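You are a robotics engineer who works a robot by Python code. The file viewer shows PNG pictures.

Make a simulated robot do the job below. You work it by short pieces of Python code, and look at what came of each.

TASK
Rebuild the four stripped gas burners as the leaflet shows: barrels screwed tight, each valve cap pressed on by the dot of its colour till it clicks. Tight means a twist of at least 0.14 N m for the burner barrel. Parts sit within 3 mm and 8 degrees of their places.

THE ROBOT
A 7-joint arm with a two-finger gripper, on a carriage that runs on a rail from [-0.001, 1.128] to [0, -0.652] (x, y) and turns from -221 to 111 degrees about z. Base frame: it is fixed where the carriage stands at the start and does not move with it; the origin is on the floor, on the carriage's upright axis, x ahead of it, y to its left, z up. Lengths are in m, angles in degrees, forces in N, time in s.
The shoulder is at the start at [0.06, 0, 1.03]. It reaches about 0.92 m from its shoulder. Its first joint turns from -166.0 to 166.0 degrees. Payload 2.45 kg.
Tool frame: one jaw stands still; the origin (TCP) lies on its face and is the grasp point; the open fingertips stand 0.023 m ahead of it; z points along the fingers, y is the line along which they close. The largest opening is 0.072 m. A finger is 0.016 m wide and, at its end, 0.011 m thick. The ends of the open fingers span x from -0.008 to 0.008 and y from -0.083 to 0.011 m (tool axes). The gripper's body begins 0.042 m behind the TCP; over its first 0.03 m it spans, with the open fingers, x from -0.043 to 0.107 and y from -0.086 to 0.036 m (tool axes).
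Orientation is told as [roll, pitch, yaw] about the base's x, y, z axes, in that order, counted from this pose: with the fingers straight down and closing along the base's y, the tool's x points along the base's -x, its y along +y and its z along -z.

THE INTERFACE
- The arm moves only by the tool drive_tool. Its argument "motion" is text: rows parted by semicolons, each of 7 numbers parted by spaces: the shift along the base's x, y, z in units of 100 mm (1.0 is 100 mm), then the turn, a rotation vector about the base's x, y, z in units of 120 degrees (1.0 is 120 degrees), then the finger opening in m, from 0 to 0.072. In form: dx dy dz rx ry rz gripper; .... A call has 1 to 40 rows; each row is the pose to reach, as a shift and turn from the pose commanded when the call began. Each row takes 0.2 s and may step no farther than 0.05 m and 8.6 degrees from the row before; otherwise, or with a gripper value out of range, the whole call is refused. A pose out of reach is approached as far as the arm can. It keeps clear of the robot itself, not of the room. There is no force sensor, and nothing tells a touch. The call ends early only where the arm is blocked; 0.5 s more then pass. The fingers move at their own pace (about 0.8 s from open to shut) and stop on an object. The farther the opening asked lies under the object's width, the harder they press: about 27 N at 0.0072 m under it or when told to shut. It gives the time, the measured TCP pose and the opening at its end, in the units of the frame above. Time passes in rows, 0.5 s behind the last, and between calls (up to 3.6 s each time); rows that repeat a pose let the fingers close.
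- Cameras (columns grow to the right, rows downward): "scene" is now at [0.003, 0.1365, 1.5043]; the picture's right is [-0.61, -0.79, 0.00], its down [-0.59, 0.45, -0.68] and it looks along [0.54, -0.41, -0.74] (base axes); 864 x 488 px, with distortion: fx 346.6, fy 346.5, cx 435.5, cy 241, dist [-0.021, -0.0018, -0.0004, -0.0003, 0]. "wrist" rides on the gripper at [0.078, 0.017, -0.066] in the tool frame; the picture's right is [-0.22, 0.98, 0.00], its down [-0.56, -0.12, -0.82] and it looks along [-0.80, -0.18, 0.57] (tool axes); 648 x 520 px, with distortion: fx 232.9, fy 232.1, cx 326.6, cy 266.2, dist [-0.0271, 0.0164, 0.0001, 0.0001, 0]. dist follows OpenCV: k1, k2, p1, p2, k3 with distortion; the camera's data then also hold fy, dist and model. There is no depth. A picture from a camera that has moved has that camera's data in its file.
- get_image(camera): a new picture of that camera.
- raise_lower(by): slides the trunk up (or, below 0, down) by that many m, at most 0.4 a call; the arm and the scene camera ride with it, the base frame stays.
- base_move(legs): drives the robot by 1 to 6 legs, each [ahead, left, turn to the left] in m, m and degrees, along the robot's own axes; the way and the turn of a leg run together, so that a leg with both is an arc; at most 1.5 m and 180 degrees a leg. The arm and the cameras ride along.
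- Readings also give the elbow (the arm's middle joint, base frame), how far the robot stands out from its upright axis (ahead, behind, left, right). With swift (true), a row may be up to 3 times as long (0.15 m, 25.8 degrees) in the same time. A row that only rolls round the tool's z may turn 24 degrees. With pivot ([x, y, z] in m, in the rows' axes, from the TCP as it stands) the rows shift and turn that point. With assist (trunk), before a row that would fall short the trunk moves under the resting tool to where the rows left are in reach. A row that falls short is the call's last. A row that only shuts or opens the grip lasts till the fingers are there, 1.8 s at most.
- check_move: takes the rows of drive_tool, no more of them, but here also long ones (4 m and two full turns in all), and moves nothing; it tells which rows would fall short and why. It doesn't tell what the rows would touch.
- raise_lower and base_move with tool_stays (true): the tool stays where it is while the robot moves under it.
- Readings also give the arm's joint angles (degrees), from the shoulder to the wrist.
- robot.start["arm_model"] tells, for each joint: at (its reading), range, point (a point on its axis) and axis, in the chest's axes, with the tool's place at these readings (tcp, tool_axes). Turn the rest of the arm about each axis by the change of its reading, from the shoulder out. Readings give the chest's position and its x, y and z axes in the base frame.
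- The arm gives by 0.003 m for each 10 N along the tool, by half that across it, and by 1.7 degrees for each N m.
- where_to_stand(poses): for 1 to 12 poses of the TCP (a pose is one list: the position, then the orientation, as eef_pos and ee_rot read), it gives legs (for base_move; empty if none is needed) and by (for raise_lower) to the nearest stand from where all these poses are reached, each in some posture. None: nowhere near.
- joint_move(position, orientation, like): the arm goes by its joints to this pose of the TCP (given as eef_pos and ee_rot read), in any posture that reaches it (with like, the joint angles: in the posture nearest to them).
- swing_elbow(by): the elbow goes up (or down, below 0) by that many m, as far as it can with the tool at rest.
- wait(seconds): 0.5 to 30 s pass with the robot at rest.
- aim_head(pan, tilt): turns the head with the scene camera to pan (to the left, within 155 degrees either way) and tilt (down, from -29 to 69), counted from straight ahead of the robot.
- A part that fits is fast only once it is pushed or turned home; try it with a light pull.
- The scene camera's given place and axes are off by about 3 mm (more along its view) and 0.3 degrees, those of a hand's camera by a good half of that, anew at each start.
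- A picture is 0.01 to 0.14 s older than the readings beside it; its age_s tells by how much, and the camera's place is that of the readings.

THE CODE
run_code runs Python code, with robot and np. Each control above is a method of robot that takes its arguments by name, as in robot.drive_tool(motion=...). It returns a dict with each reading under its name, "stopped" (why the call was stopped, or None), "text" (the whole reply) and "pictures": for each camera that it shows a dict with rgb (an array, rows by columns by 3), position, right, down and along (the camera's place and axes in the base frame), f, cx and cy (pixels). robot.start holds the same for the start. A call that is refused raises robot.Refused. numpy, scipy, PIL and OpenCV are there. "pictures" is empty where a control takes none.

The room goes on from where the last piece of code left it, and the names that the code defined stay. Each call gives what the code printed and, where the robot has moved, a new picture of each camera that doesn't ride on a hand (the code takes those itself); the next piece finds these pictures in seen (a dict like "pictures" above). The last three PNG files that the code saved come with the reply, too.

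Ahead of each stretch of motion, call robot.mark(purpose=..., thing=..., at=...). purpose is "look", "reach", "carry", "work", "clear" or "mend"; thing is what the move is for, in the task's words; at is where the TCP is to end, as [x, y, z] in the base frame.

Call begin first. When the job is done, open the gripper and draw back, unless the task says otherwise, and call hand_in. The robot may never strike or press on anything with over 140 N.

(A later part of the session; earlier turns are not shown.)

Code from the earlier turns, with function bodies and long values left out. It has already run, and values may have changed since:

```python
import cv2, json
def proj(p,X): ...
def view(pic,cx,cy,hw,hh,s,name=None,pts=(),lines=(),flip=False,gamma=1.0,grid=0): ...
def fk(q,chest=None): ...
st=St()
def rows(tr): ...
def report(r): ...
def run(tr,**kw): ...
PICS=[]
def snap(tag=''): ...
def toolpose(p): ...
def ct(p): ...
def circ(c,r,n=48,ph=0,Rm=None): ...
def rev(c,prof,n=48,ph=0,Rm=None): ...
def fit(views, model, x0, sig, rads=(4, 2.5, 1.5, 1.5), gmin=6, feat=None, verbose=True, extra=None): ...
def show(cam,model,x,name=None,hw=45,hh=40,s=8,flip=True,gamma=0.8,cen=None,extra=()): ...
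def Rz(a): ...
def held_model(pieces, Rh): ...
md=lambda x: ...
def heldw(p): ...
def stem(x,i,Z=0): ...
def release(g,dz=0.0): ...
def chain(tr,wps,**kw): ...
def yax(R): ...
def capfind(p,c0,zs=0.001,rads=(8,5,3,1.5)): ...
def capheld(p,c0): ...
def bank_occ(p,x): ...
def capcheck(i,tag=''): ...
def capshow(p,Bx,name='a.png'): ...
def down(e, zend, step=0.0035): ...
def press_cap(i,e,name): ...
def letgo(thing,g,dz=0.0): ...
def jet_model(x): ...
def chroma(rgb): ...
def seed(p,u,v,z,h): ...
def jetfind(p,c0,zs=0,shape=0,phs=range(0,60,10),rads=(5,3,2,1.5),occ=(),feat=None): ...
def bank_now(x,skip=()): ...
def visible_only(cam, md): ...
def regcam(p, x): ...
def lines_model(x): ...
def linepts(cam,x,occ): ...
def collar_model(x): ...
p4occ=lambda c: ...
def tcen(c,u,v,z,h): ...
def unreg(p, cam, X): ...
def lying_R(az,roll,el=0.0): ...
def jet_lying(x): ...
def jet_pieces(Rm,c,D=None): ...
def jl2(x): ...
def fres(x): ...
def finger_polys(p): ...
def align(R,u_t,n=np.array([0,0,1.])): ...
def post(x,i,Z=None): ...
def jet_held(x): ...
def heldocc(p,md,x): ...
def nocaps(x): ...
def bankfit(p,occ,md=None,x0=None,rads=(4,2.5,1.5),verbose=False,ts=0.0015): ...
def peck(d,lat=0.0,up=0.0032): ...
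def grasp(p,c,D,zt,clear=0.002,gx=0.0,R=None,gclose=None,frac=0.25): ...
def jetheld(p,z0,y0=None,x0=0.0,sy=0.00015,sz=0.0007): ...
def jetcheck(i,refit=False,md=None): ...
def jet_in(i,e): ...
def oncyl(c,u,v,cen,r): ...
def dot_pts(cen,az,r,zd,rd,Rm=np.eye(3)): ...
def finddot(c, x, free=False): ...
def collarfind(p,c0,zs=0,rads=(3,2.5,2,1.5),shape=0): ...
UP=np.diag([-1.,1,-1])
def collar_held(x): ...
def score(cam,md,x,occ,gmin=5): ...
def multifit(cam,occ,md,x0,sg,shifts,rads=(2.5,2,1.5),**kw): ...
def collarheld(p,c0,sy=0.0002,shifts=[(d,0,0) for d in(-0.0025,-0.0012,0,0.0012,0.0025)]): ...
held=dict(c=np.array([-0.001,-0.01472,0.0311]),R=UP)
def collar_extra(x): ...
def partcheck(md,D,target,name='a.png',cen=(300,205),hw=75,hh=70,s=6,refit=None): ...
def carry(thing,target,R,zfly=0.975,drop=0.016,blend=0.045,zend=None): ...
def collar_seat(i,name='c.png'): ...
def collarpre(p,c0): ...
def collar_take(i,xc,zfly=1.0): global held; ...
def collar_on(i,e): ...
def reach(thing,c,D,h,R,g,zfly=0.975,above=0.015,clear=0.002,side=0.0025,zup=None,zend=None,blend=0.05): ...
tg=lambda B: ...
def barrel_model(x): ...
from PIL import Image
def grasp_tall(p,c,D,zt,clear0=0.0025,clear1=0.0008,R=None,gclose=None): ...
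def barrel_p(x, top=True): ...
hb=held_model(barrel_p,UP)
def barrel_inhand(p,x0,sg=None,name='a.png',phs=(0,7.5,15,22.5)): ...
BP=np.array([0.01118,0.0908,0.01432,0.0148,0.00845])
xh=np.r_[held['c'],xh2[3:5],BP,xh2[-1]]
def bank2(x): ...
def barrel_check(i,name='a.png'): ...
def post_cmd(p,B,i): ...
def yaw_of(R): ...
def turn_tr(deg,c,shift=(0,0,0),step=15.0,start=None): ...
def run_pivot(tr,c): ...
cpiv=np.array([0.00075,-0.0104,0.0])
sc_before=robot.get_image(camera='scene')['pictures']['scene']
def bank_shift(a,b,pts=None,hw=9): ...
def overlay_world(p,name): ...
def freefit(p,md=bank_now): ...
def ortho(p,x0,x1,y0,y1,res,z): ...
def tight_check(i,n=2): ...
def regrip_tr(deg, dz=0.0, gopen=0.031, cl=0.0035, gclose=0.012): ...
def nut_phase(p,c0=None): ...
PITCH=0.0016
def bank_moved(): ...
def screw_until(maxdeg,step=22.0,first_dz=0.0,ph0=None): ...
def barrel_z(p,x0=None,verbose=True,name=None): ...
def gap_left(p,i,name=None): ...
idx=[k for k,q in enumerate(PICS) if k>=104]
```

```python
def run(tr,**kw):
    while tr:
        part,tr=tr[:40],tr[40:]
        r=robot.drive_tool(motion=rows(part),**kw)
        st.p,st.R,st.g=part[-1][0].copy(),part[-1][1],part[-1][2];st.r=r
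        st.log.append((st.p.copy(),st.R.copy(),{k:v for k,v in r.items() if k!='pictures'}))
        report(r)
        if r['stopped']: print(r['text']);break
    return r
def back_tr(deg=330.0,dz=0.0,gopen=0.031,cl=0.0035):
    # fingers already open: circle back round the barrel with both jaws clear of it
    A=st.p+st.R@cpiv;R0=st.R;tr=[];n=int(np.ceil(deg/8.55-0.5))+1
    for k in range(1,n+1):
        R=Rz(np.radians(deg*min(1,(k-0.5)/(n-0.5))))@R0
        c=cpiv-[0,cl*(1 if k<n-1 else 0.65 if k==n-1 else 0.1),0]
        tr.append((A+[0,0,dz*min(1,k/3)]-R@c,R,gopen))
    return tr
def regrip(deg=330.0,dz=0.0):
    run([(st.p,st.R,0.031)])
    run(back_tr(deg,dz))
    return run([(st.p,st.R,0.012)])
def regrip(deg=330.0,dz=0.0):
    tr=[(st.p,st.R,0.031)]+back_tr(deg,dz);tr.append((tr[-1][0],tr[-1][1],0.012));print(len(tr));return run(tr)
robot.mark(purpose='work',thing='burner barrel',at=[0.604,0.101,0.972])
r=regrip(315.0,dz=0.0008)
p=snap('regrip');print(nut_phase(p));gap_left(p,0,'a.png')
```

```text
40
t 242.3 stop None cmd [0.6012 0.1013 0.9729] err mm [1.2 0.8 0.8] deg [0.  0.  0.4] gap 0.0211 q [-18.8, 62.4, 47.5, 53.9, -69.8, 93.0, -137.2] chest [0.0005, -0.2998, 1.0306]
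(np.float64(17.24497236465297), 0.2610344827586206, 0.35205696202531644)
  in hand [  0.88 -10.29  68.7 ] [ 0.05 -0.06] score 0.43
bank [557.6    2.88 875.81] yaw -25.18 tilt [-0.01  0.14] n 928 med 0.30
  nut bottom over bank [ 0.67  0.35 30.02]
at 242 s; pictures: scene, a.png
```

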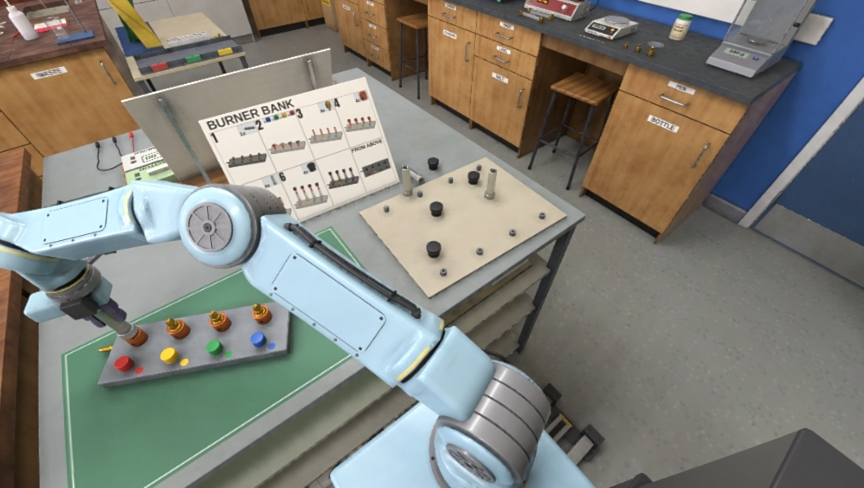

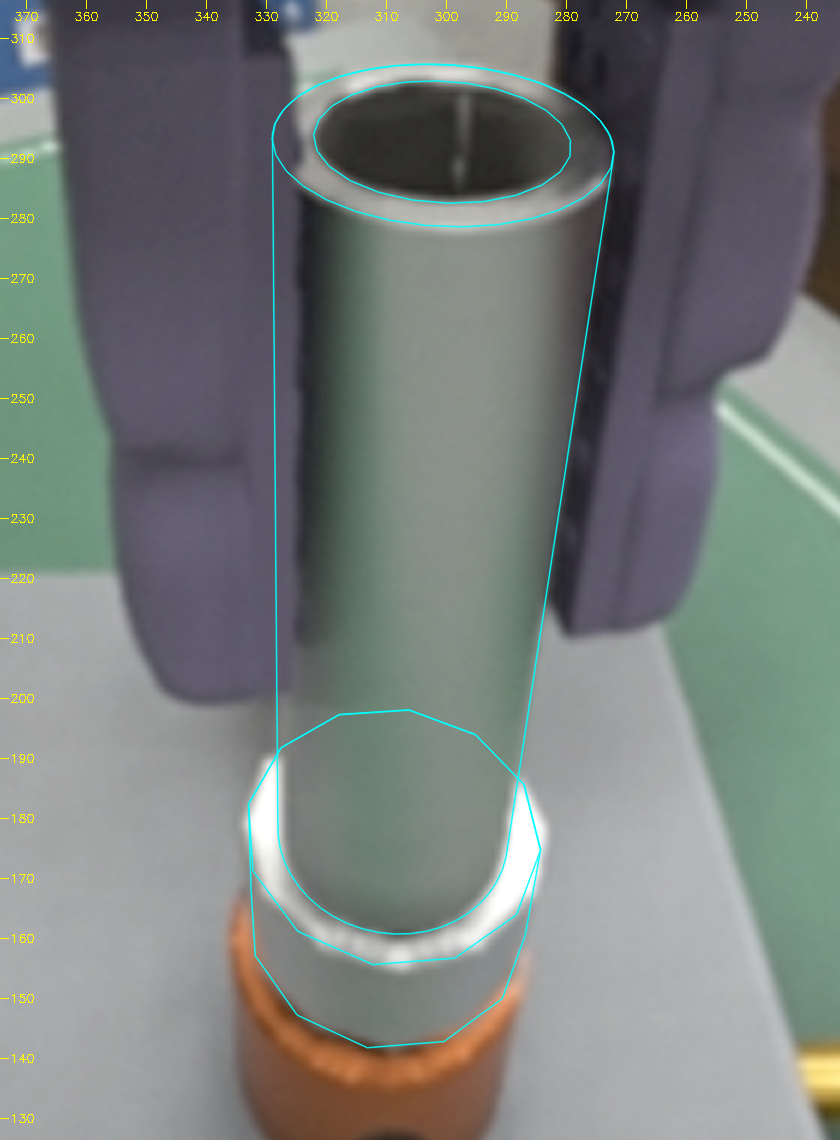

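```python
robot.mark(purpose='work',thing='burner barrel',at=[0.609,0.102,0.971])
n3=screw_until(315,step=22.5,first_dz=-0.0003,ph0=17.2)
Image.fromarray(np.hstack([view(q,310,150,32,45,8,flip=True,gamma=0.8,grid=10) for q in PICS[-3:]])).save('b.png')
gap_left(PICS[-1],0,'a.png')
```

```text
turned 22 slip -0.9 twist 0.20 bank px 0.31 z 972.5 err [ 2.2  0.5 -0. ] j7 -114 gap 20.9 None
turned 45 slip 0.8 twist -0.00 bank px 0.17 z 973.5 err [0.7 1.2 1.1] j7 -92 gap 20.9 None
turned 68 slip -0.2 twist -0.00 bank px 0.17 z 973.2 err [1.  0.5 0.9] j7 -70 gap 20.9 None
turned 90 slip 0.6 twist 0.20 bank px 0.22 z 972.8 err [1.4 0.8 0.6] j7 -48 gap 20.9 None
turned 112 slip 1.0 twist -0.20 bank px 0.21 z 972.4 err [1.5 0.8 0.3] j7 -27 gap 20.9 None
turned 135 slip 0.7 twist 0.20 bank px 0.29 z 972.4 err [0.4 0.9 0.4] j7 -6 gap 20.9 None
turned 158 slip 0.8 twist -0.00 bank px 0.39 z 971.9 err [ 0.3  1.2 -0. ] j7 14 gap 20.9 None
turned 180 slip -0.2 twist -0.10 bank px 0.27 z 972.8 err [ 0.7 -0.7  1. ] j7 35 gap 20.9 None
turned 202 slip -0.6 twist -0.20 bank px 0.52 z 971.1 err [ 0.5  0.9 -0.6] j7 57 gap 20.9 None
turned 225 slip 0.4 twist -0.10 bank px 0.43 z 972.2 err [1.8 1.5 0.6] j7 78 gap 20.9 None
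turned 248 slip -0.7 twist -0.20 bank px 0.36 z 971.1 err [ 1.4 -0.5 -0.4] j7 99 gap 20.9 None
turned 270 slip 0.2 twist -0.30 bank px 0.24 z 972.2 err [2.  1.6 0.8] j7 121 gap 20.9 None
turned 292 slip -0.2 twist -0.50 bank px 0.15 z 972.8 err [1.3 1.5 1.5] j7 143 gap 20.9 None
turned 315 slip -0.2 twist -0.50 bank px 0.12 z 971.3 err [1.7 1.  0.1] j7 164 gap 20.9 None
  in hand [  1.15 -10.08  68.44] [ 0.07 -0.1 ] score 0.50
bank [554.65   6.21 876.16] yaw -26.41 tilt [0.15 0.06] n 640 med 0.21
  nut bottom over bank [ 0.69  0.6  28.  ]
at 256 s; pictures: scene, b.png, a.png
```

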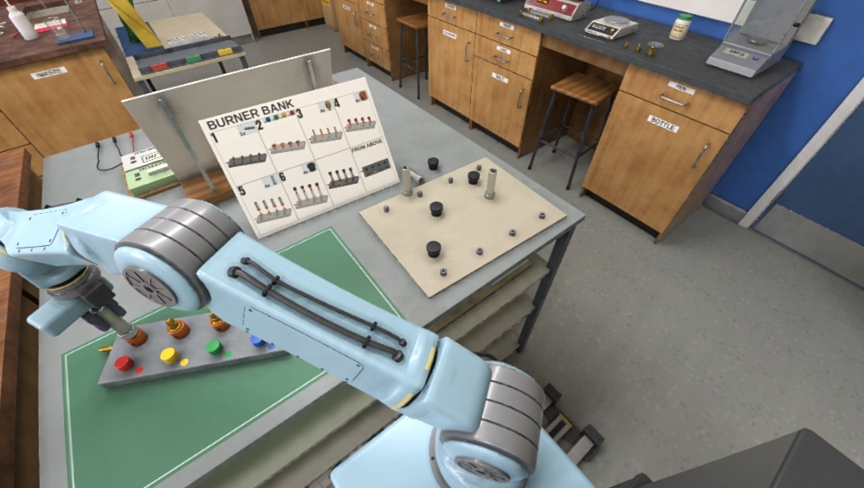

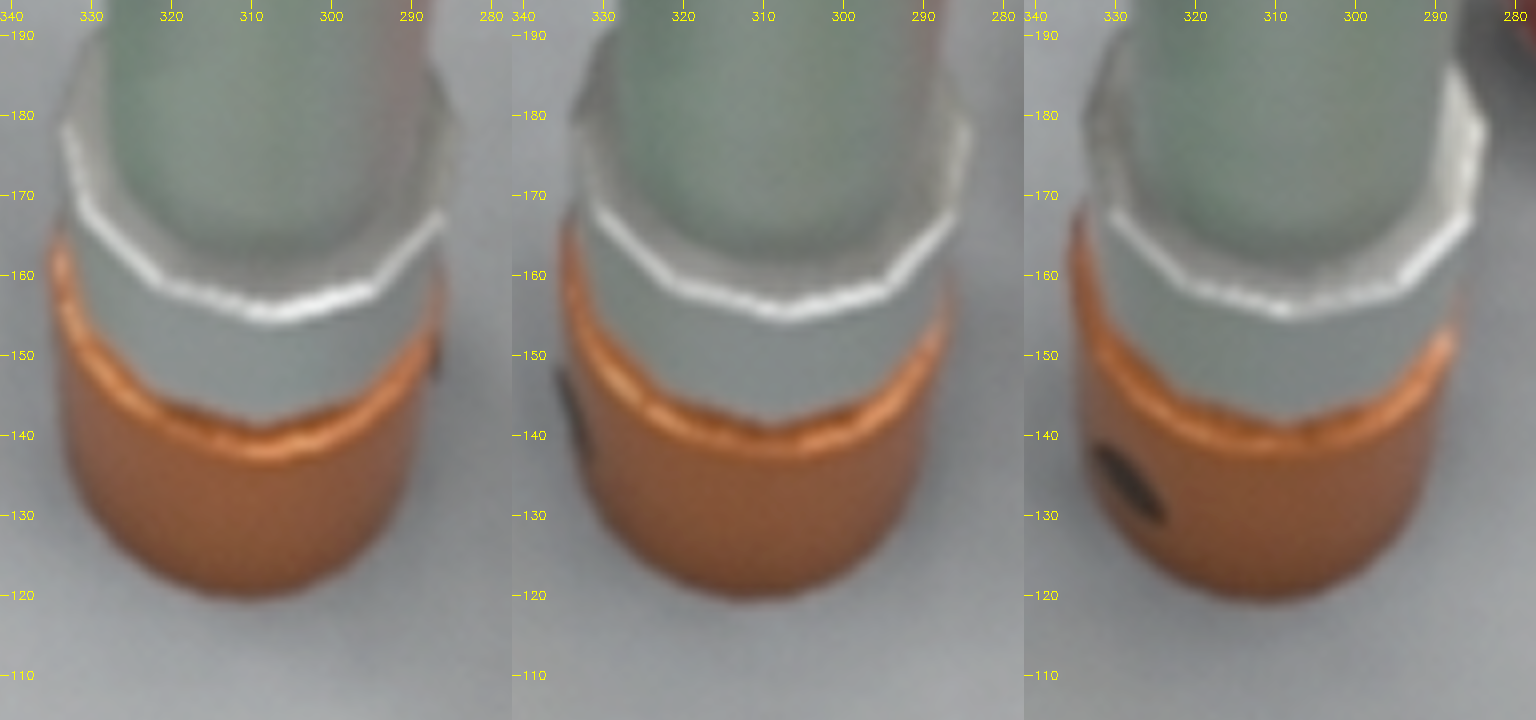

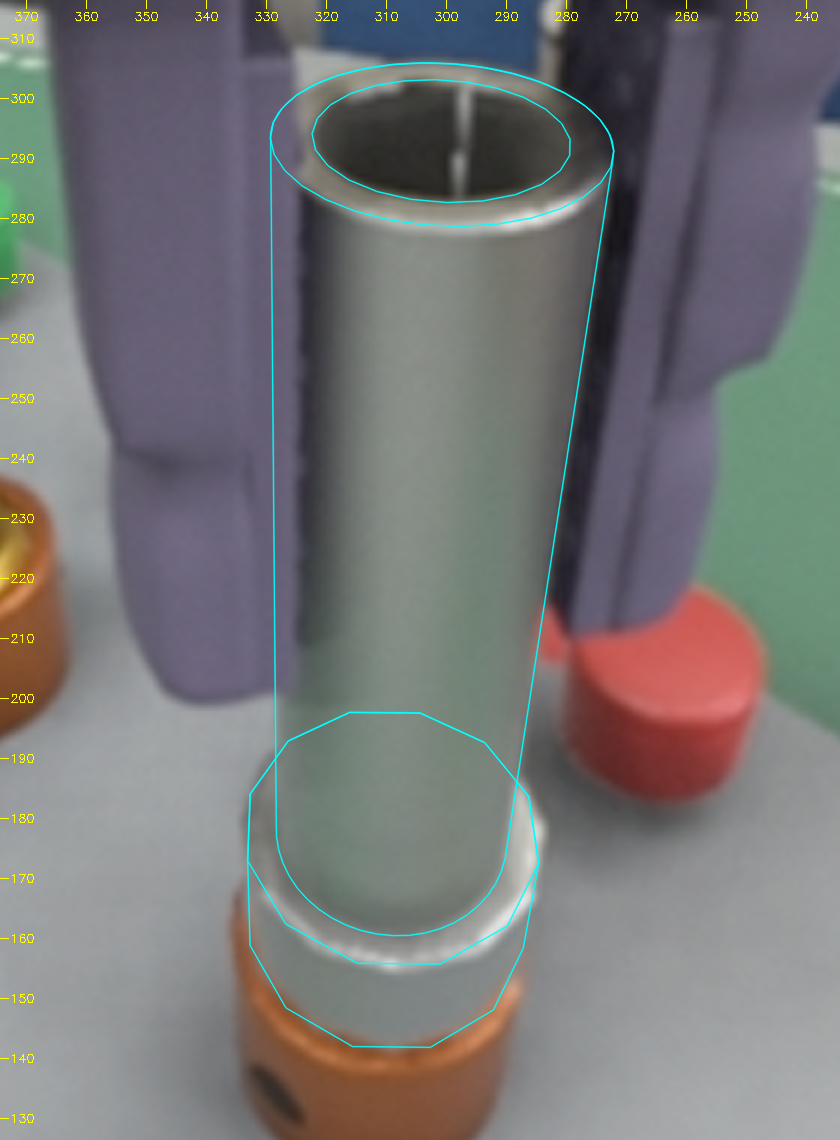

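```python
robot.mark(purpose='work',thing='burner barrel',at=[0.609,0.102,0.970])
r=regrip(315.0,dz=0.0004)
p=snap('regrip');ph=nut_phase(p);print(ph)
n4=screw_until(315,step=22.5,first_dz=-0.0003,ph0=ph[0])
Image.fromarray(np.hstack([view(q,310,150,32,45,8,flip=True,gamma=0.8,grid=10) for q in PICS[-3:]])).save('b.png')
gap_left(PICS[-1],0,'a.png')
```

```text
40
t 264.5 stop None cmd [0.6011 0.101  0.9716] err mm [1.1 1.9 0.2] deg [ 0.02 -0.32  0.4 ] gap 0.021 q [-18.5, 62.3, 48.1, 54.4, -70.3, 92.8, -136.7] chest [0.0007, -0.2989, 1.0282]
(np.float64(0.9511598377099344), 0.34556962025316457, 0.5130208333333334)
turned 22 slip 0.6 twist 0.50 bank px 0.45 z 971.8 err [1.  1.5 0.6] j7 -114 gap 20.8 None
turned 45 slip -0.1 twist 0.10 bank px 0.61 z 971.7 err [1.5 1.4 0.6] j7 -92 gap 20.8 None
turned 68 slip -1.0 twist 0.10 bank px 0.28 z 971.8 err [1.  0.8 0.8] j7 -70 gap 20.8 None
turned 90 slip -0.9 twist -0.00 bank px 0.28 z 971.2 err [0.6 1.4 0.3] j7 -48 gap 20.8 None
turned 112 slip 0.7 twist -0.10 bank px 0.33 z 971.6 err [0.9 0.5 0.8] j7 -27 gap 20.8 None
turned 135 slip -1.1 twist 0.10 bank px 0.33 z 971.2 err [1.1 0.6 0.5] j7 -6 gap 20.8 None
turned 158 slip -1.1 twist 0.10 bank px 0.46 z 971.5 err [2.1 1.8 0.9] j7 14 gap 20.8 None
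turned 180 slip -0.5 twist -0.10 bank px 0.42 z 971.2 err [1.6 1.4 0.7] j7 35 gap 20.8 None
turned 202 slip -0.3 twist -0.10 bank px 0.27 z 972.1 err [1.7 1.9 1.7] j7 56 gap 20.8 None
turned 225 slip 0.2 twist -0.00 bank px 0.20 z 970.5 err [1.7 0.4 0.2] j7 78 gap 20.8 None
turned 248 slip 0.6 twist -0.30 bank px 0.25 z 971.5 err [1.2 0.3 1.3] j7 99 gap 20.8 None
turned 270 slip -2.6 twist -0.00 bank px 0.22 z 971.0 err [1.3 2.7 0.9] j7 120 gap 20.8 None
turned 292 slip -0.7 twist -0.10 bank px 0.24 z 970.9 err [0.5 0.7 0.9] j7 143 gap 20.8 None
turned 315 slip -0.4 twist -0.10 bank px 0.14 z 970.3 err [0.5 2.4 0.4] j7 164 gap 20.8 None
  in hand [  1.3  -10.08  68.79] [ 0.05 -0.15] score 0.56
bank [555.97   6.12 875.37] yaw -25.90 tilt [0.15 0.02] n 636 med 0.22
  nut bottom over bank [ 0.49  0.61 26.72]
at 278 s; pictures: scene, b.png, a.png
```

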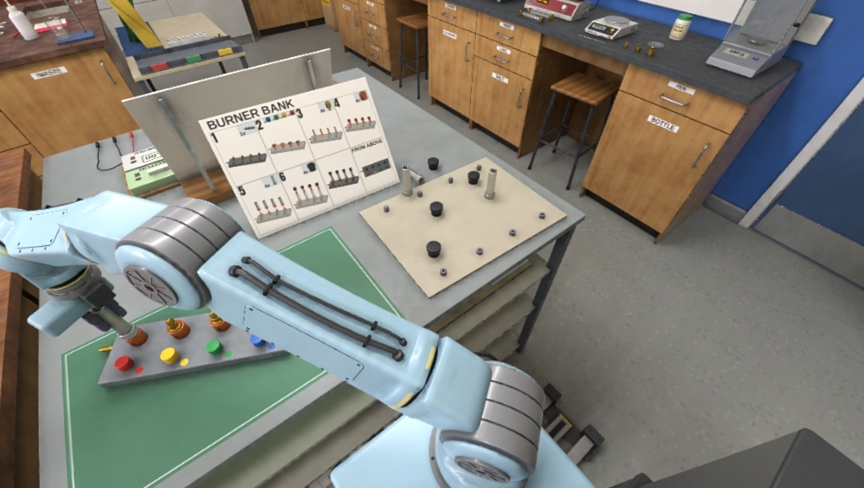

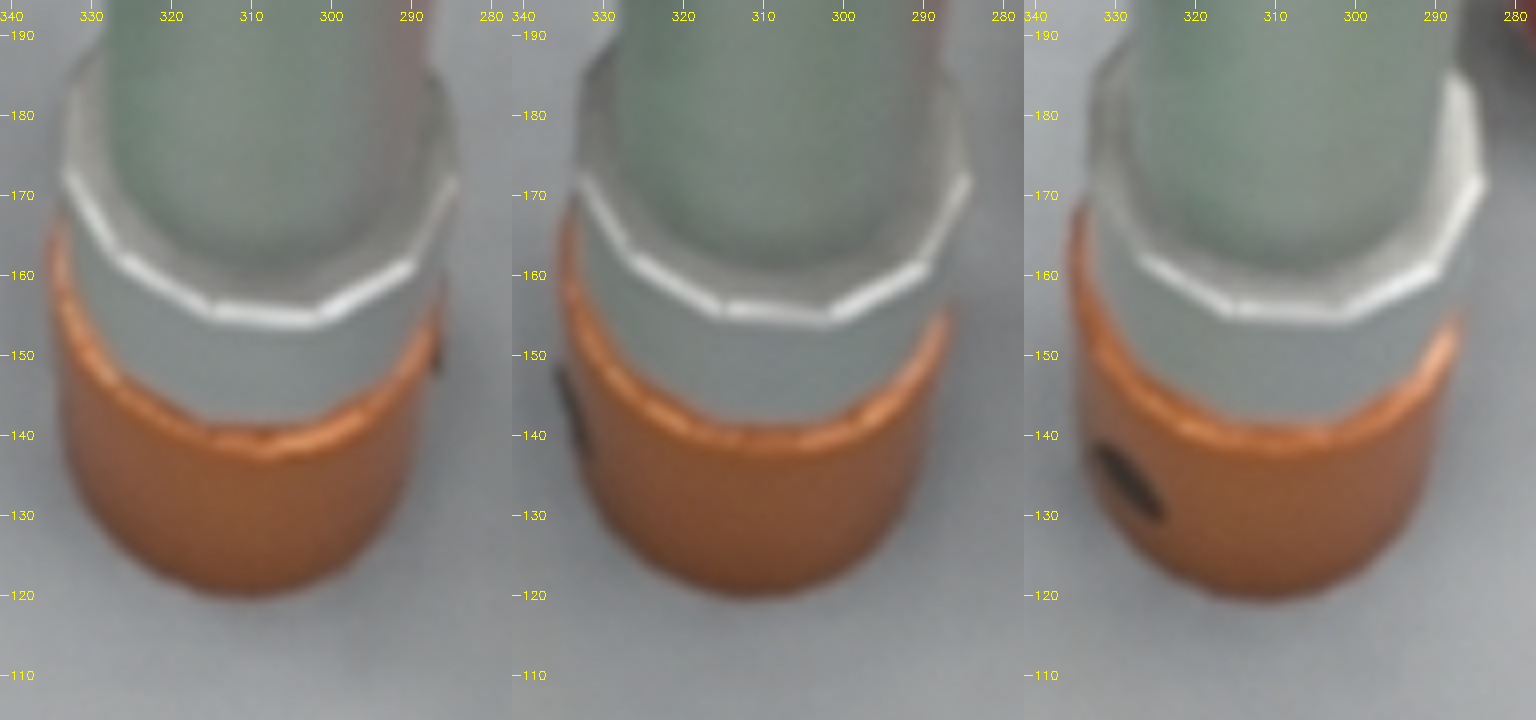

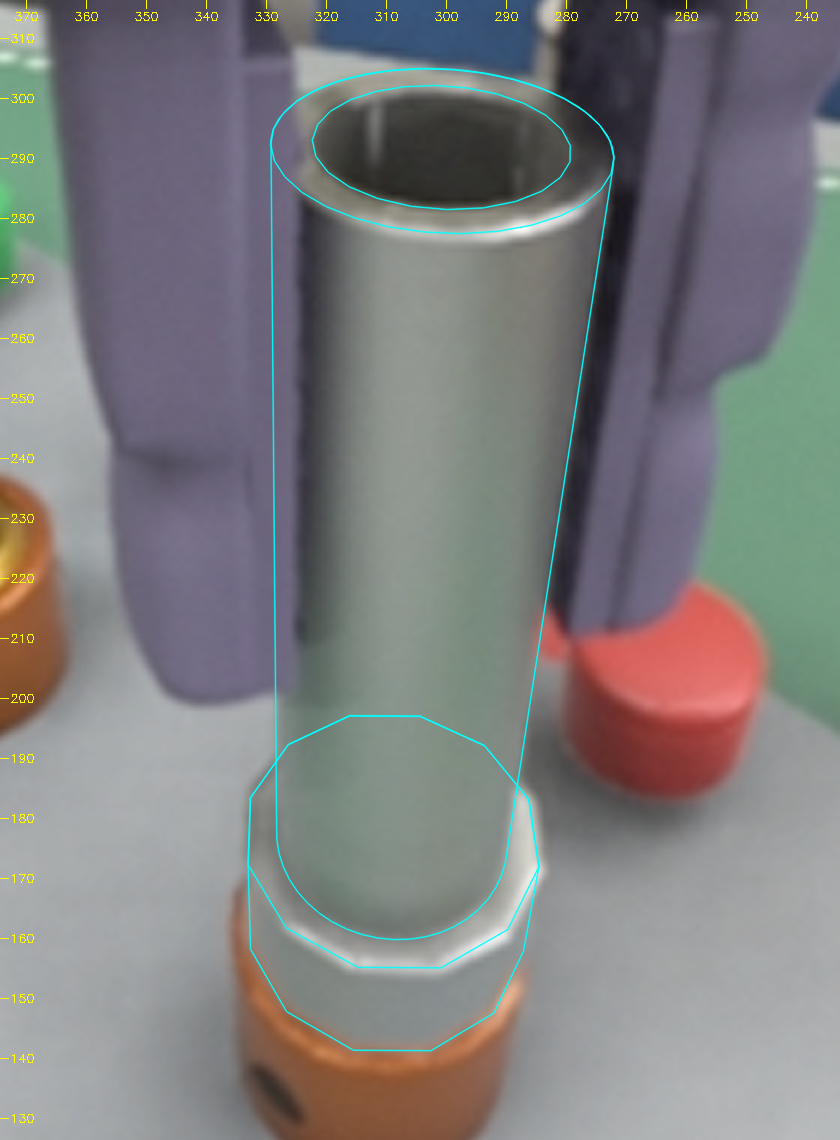

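```python
robot.mark(purpose='work',thing='burner barrel',at=[0.609,0.102,0.969])
r=regrip(315.0,dz=0.0003)
p=snap('regrip');ph=nut_phase(p);print(ph)
n5=screw_until(315,step=22.5,first_dz=-0.0003,ph0=ph[0])
Image.fromarray(np.hstack([view(q,310,150,32,45,8,flip=True,gamma=0.8,grid=10) for q in PICS[-3:]])).save('b.png')
gap_left(PICS[-1],0,'a.png')
```

```text
40
t 287.1 stop None cmd [0.601  0.1007 0.9702] err mm [0.2 1.  0.7] deg [-0.17 -0.27 -0.  ] gap 0.0208 q [-18.8, 62.2, 47.1, 54.7, -69.2, 92.1, -136.2] chest [-0.0005, -0.2978, 1.0298]
(np.float64(15.54300121274893), 0.32772108843537423, 0.475801282051282)
turned 22 slip 0.7 twist 0.30 bank px 0.31 z 970.3 err [1.3 2.7 0.5] j7 -114 gap 20.8 None
turned 45 slip -1.4 twist 0.30 bank px 0.58 z 971.7 err [0.5 2.3 2. ] j7 -92 gap 20.8 None
turned 68 slip -0.9 twist 0.30 bank px 0.43 z 971.0 err [1.  3.2 1.4] j7 -70 gap 20.8 None
turned 90 slip -0.8 twist 0.40 bank px 0.30 z 970.1 err [2.4 1.7 0.6] j7 -48 gap 20.8 None
turned 112 slip -3.1 twist 0.50 bank px 0.27 z 971.1 err [1.8 1.9 1.7] j7 -28 gap 20.8 None
turned 135 slip -4.7 twist 0.90 bank px 0.23 z 969.7 err [1.6 1.2 0.4] j7 -7 gap 20.4 None
[[0.21, -0.03, 0.97], [0.06, 0.17, 0.96], [0.22, -0.07, 0.97], [-0.02, 0.15, 0.96]]
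  in hand [ 1.26 -9.75 68.94] [-0.02 -0.14] score 0.39
bank [552.38   3.98 877.16] yaw -26.23 tilt [-0.07  0.03] n 524 med 0.23
  nut bottom over bank [-0.23  0.04 26.06]
at 293 s; pictures: scene, b.png, a.png
```

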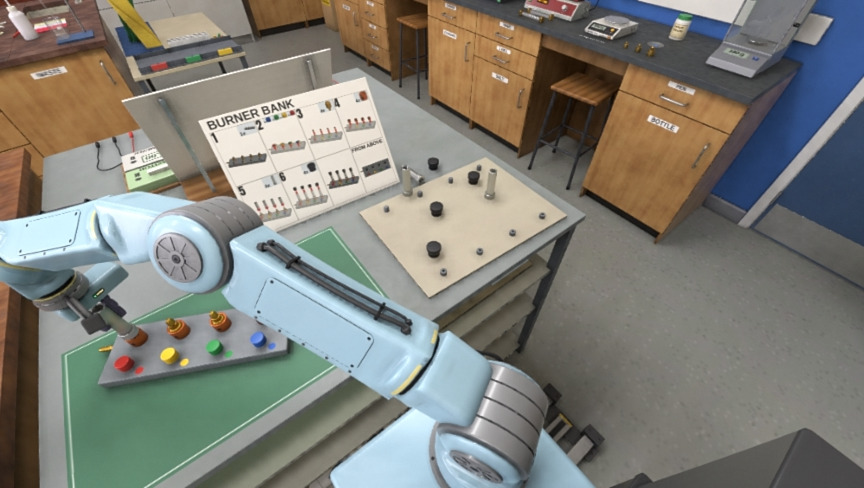

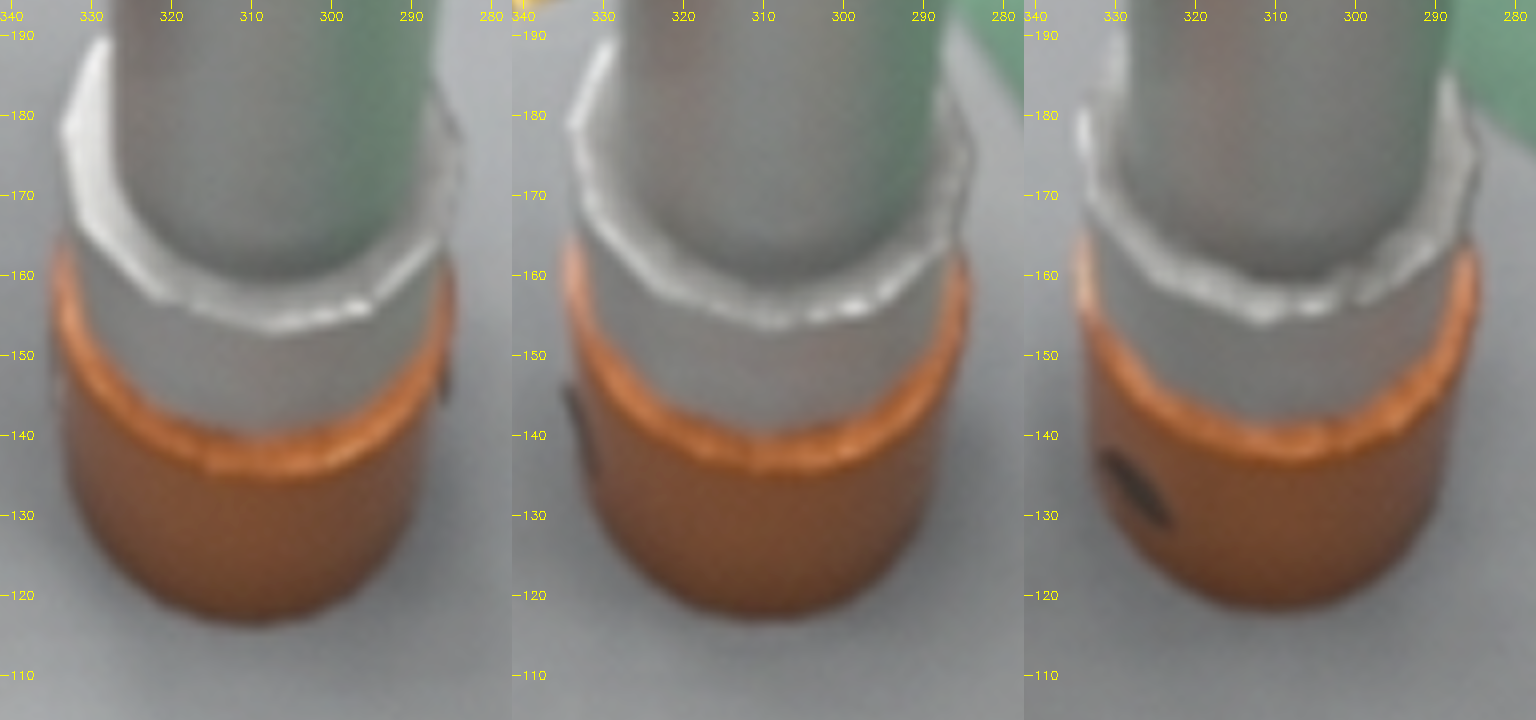

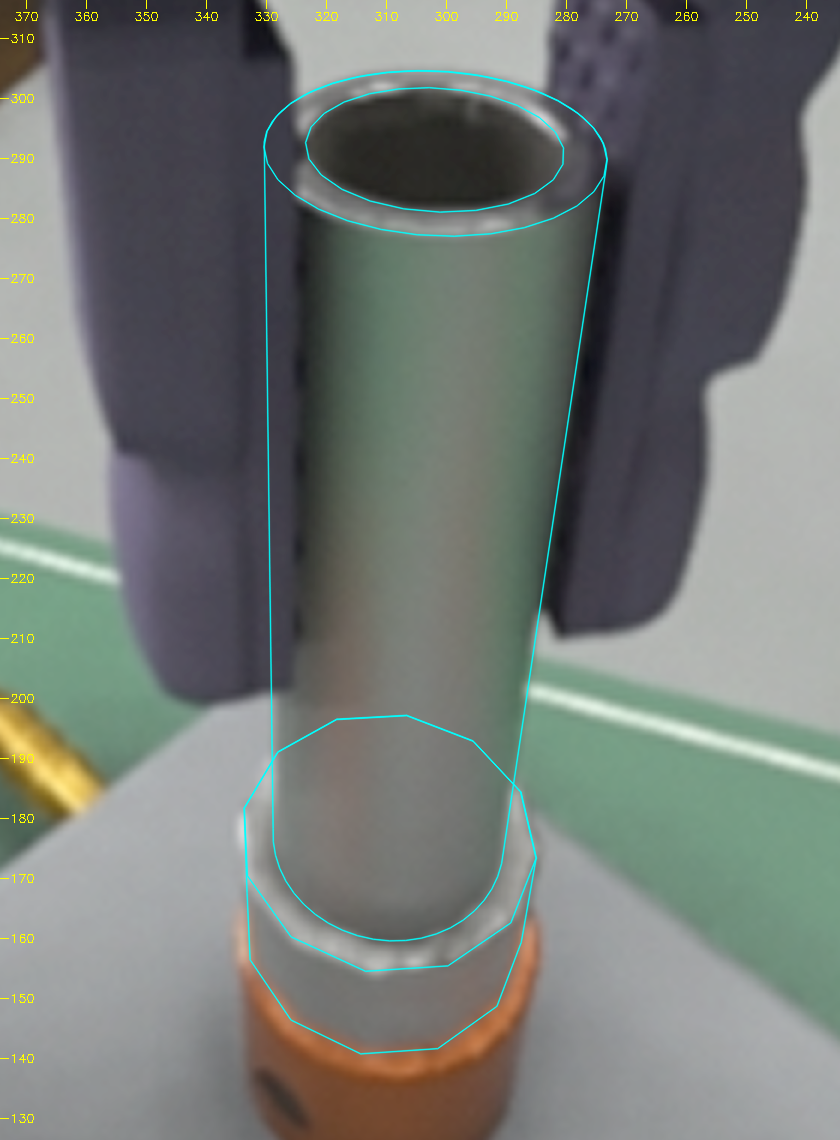

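```python
def unwrap(p,x,z,r0,r1,name=None):
    c=ct(p);a=np.radians(np.arange(60,300,0.25));rr=np.linspace(r0,r1,60)
    A,Rr=np.meshgrid(a,rr);X=np.c_[(Rr*np.cos(A)).ravel(),(Rr*np.sin(A)).ravel(),np.full(A.size,z)]@UP.T+x[:3]
    u=proj(c,X).astype(np.float32);im=cv2.remap(np.ascontiguousarray(p['rgb']),u[:,0].reshape(A.shape),u[:,1].reshape(A.shape),cv2.INTER_CUBIC)
    return im
ims=[];ims2=[]
for q in PICS[-7:]:
    nut_phase.last=nut_phase(q)[0];x=barrel_z(q);print(round(nut_phase.last,1),round(np.degrees(x[-1]),1),q['gap'])
    im=unwrap(q,x,BP[3],0.011,0.016);im=cv2.resize(im,(1440,90))
    for a in range(60,300,30): cv2.line(im,((a-60)*6,0),((a-60)*6,8),(255,255,0),1)
    ims.append(im);ims2.append(view(q,301,291,32,18,6,flip=True,gamma=0.6))
Image.fromarray(np.vstack(ims)).save('a.png')
Image.fromarray(np.vstack([np.hstack(ims2[:4]),np.hstack(ims2[3:])])).save('b.png')
Image.fromarray(np.vstack([np.hstack([view(q,309,165,30,28,6,flip=True,gamma=0.8) for q in PICS[a:b]]) for a,b in ((-7,-3),(-4,None))])).save('c.png')
```

```text
in hand [  1.81 -10.27  69.33] [ 0.08 -0.07] score 0.46
15.5 14.6 0.0208
  in hand [  1.85 -10.18  68.89] [-0.03 -0.31] score 0.39
16.2 14.8 0.0208
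  in hand [  1.92 -10.16  68.87] [ 0.04 -0.36] score 0.30
14.2 14.9 0.0208
  in hand [  1.98 -10.04  68.85] [ 0.09 -0.24] score 0.30
14.7 15.1 0.0208
  in hand [  2.05 -10.18  68.77] [-0.16 -0.29] score 0.36
14.7 13.3 0.0208
  in hand [  1.94 -10.14  68.94] [-0.12 -0.15] score 0.44
12.4 11.9 0.0208
  in hand [ 1.22 -9.8  68.95] [-0.05 -0.15] score 0.39
10.9 10.6 0.0204
at 293 s; pictures: a.png, b.png, c.png
```

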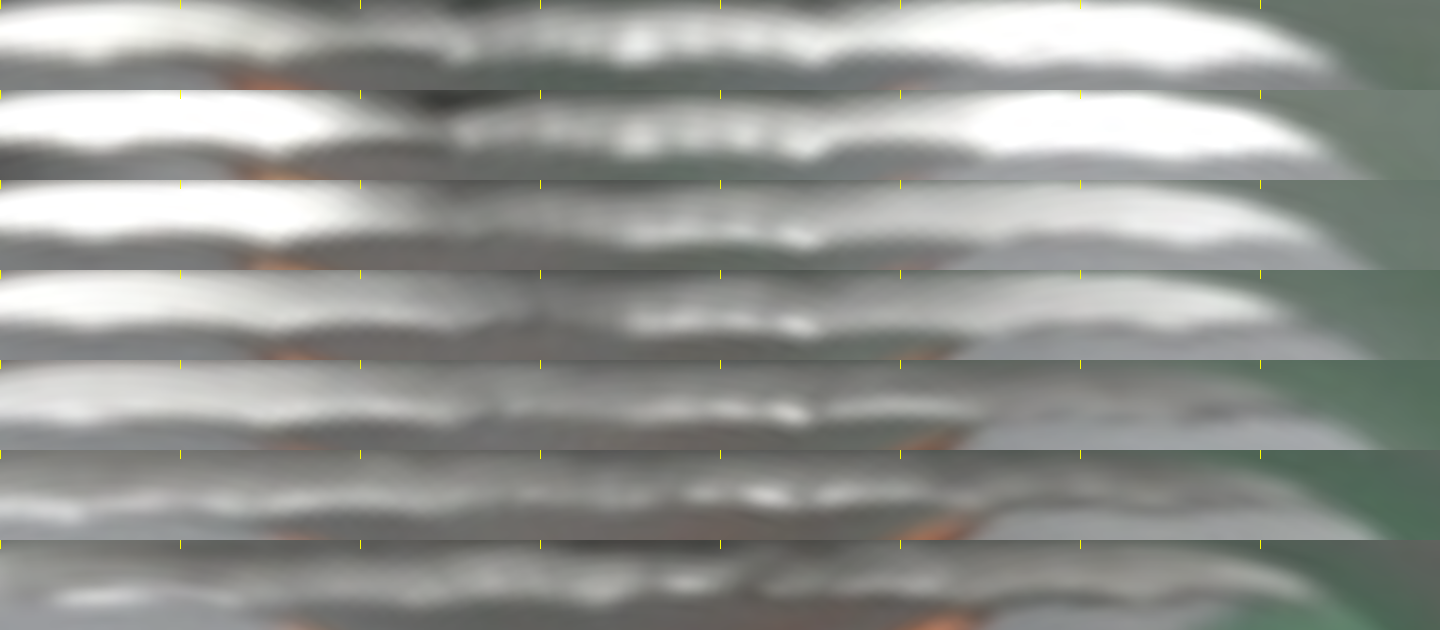

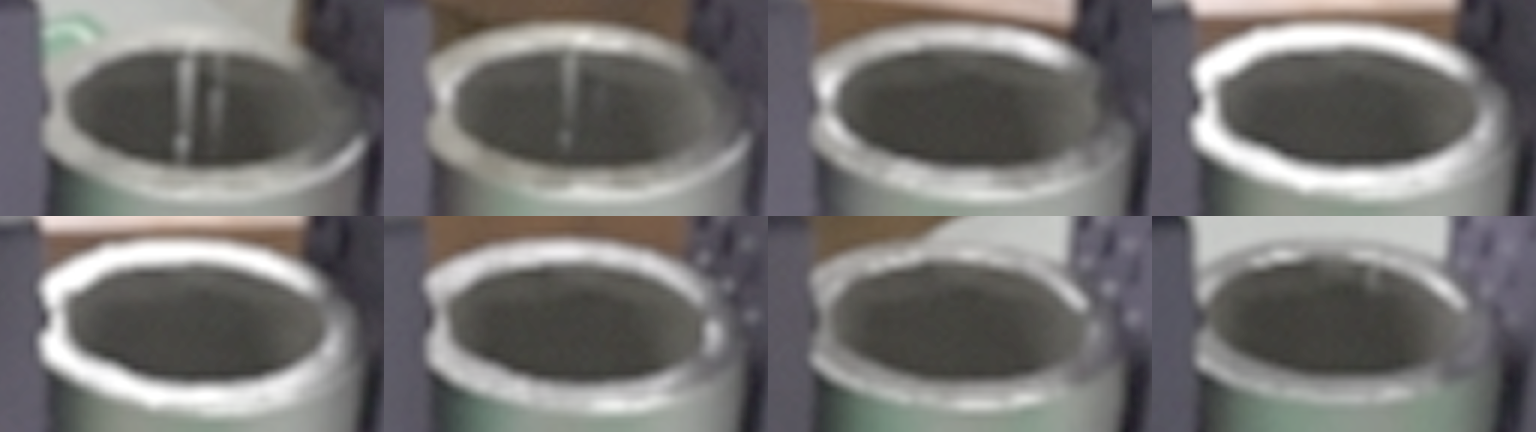

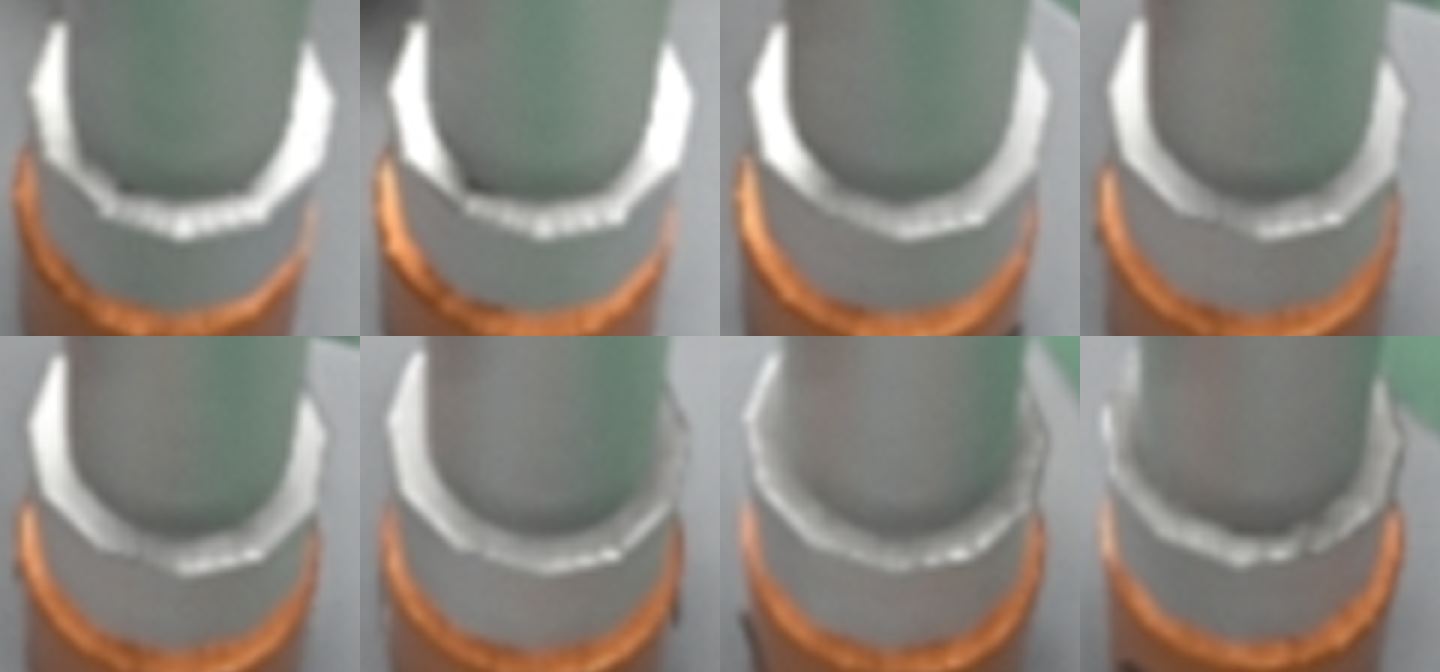

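```python
r=run(turn_tr(10,cpiv,step=5))
p=snap('screw');nut_phase.last=nut_phase(p)[0];print('phase',nut_phase(p));x=barrel_z(p);print(np.degrees(x[-1]),bank_moved())
B=bankfit(p,finger_polys(p)+heldocc(p,hb,x),bank2)
Image.fromarray(np.hstack([view(q,309,155,30,40,8,flip=True,gamma=0.8,grid=10) for q in PICS[-3:]])).save('c.png')
```

```text
t 293.4 stop None cmd [0.6014 0.1205 0.9693] err mm [1.7 1.3 1.1] deg [0.  0.  0.6] gap 0.0204 q [-26.6, 61.1, 31.1, 48.6, -54.5, 90.6, 2.3] chest [0.0001, -0.2989, 1.0286]
phase (np.float64(10.263769825571536), 0.3767857142857143, 0.49885620915032675)
  in hand [  0.9  -10.05  69.58] [-0.13  0.22] score 0.44
10.224241277968478 (np.float64(0.5300943384242041), array([[ 0.43 , -0.31 ,  0.902],
       [ 0.04 ,  0.2  ,  0.943],
       [ 0.16 , -0.03 ,  0.979],
       [-0.14 ,  0.27 ,  0.885]]))
bank [553.84   2.94 875.89] yaw -26.09 tilt [-0.13 -0.05] n 521 med 0.29
at 293 s; pictures: scene, c.png
```

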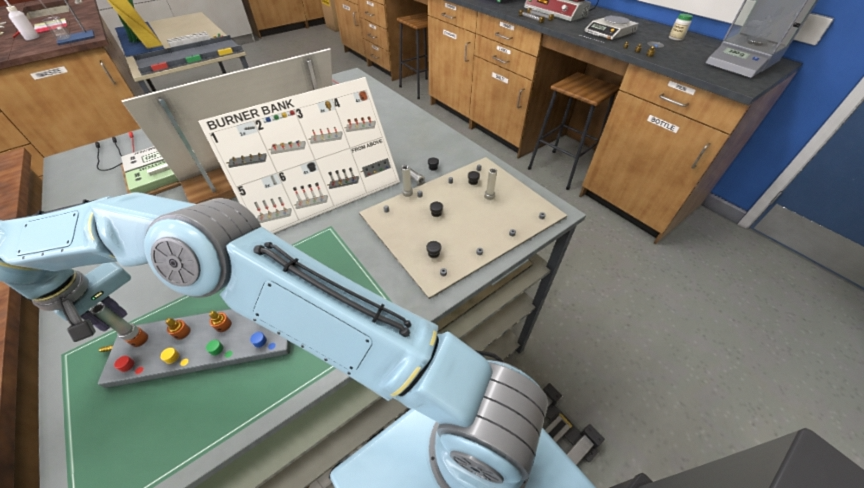

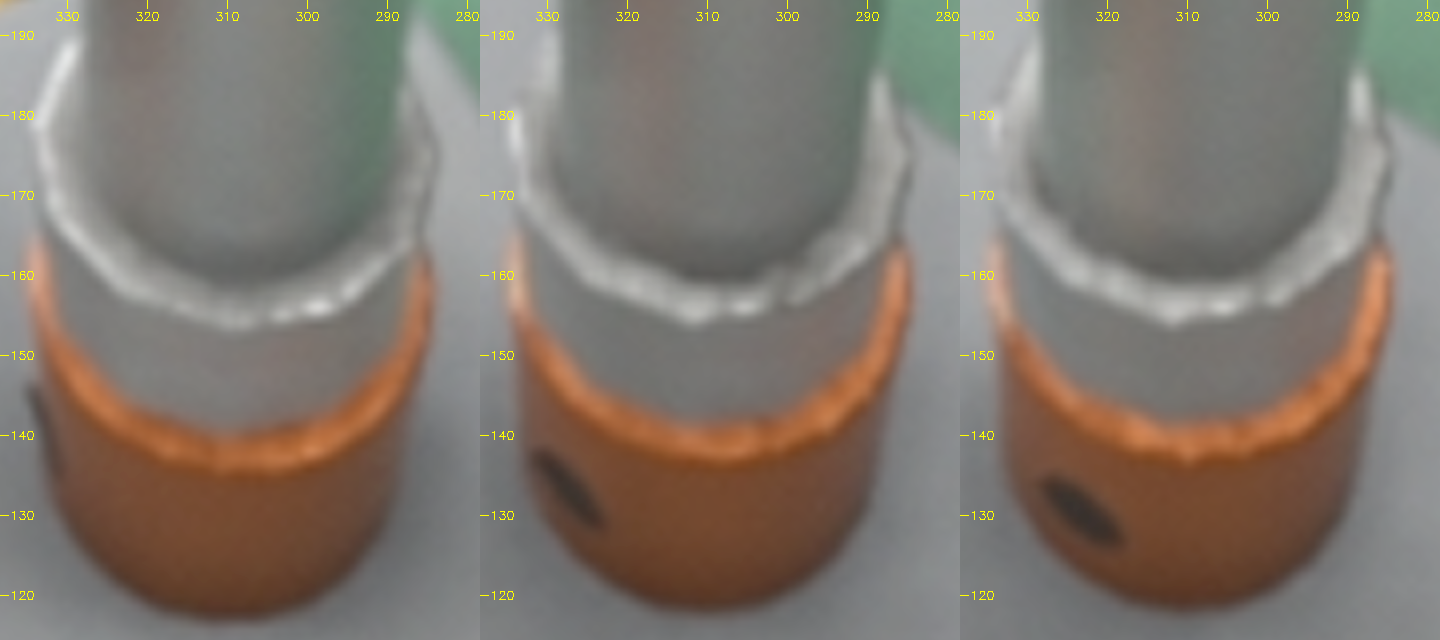

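```python
def screw_until(maxdeg,step=22.0,first_dz=0.0,ph0=None,twmax=0.5,follow=1.0):
    import io,contextlib
    ph0=nut_phase(PICS[-1])[0] if ph0 is None else ph0;done=0
    while done<maxdeg-1:
        d=min(step,maxdeg-done)
        with contextlib.redirect_stdout(io.StringIO()): r=run(turn_tr(d,cpiv,shift=(0,0,-follow*PITCH*d/360+(first_dz if done==0 else 0)),step=8.5))
        done+=d;p=snap('screw');ph=nut_phase(p)[0];dph=(ph-ph0+8)%30-8
        tw=(r['ee_rot'][2]-yaw_of(st.R)+180)%360-180;bm,a=bank_moved();tw2=(yaw_of(fk(r['joint angles'])[:3,:3])-yaw_of(st.R)+180)%360-180
        print('turned %.0f slip %.1f twist %.2f %.2f bank px %.2f z %.1f err %s j7 %.0f gap %.1f'%(done,dph,tw,tw2,bm,r['eef_pos'][2]*1000,np.round((np.array(r['eef_pos'])-st.p)*1000,1),r['joint angles'][6],r['finger_gap']*1000),r['stopped'])
        if abs(dph)>5 or tw>twmax or bm>1.2 or r['stopped']: print(a.round(2).tolist());break
    return done
n6=screw_until(120,step=12,ph0=10.3,twmax=1.5)
Image.fromarray(np.hstack([view(q,309,155,30,40,8,flip=True,gamma=0.8,grid=10) for q in PICS[-3:]])).save('c.png')
```

```text
turned 12 slip 7.9 twist 1.10 1.07 bank px 0.17 z 970.6 err [-0.1  2.   1.3] j7 14 gap 21.0 None
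[[0.48, -0.39, 0.88], [0.05, 0.14, 0.95], [0.14, -0.09, 0.98], [-0.16, 0.17, 0.88]]
at 294 s; pictures: scene, c.png
```

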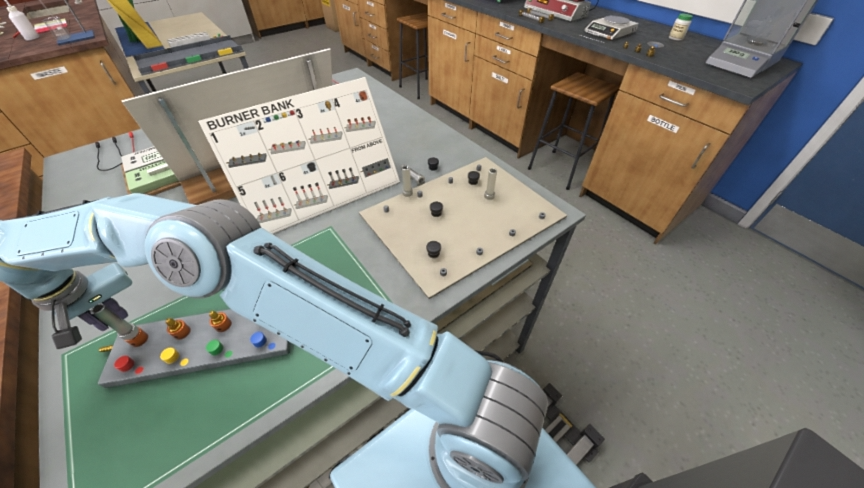

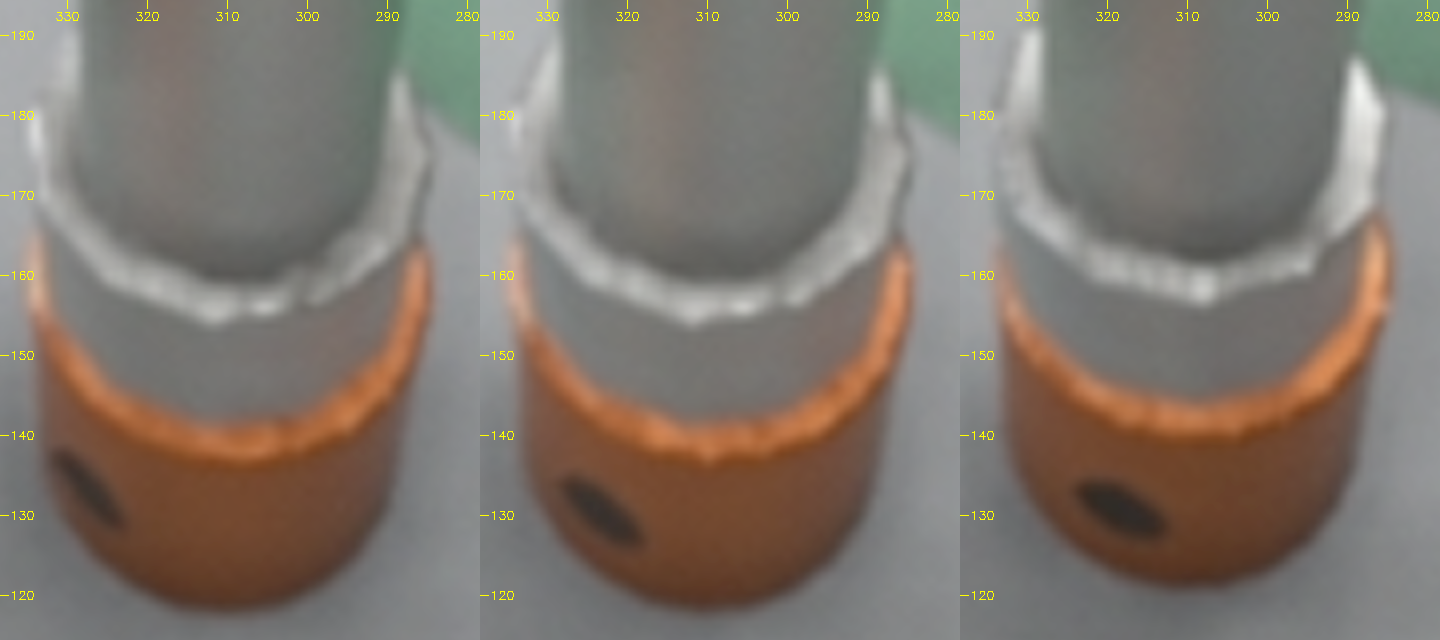

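```python
n7=screw_until(10,step=10,ph0=18.2,twmax=1.5,follow=0)
p=PICS[-1];nut_phase.last=nut_phase(p)[0];gap_left(p,0,'a.png')
Image.fromarray(np.hstack([view(q,309,155,30,40,8,flip=True,gamma=0.8,grid=10) for q in PICS[-3:]])).save('c.png')
```

```text
turned 10 slip 10.7 twist 0.90 0.79 bank px 0.71 z 971.0 err [-0.   2.1  1.7] j7 23 gap 21.6 None
[[0.59, -0.39, 0.92], [0.14, -0.02, 0.96], [0.17, -0.15, 0.97], [-0.1, 0.15, 0.84]]
  in hand [ -0.6  -10.82  68.88] [-0.13 -0.19] score 0.42
bank [553.47   4.25 874.6 ] yaw -25.46 tilt [ 0.2  -0.12] n 736 med 0.22
  nut bottom over bank [-0.03 -0.24 26.  ]
at 295 s; pictures: scene, a.png, c.png
```

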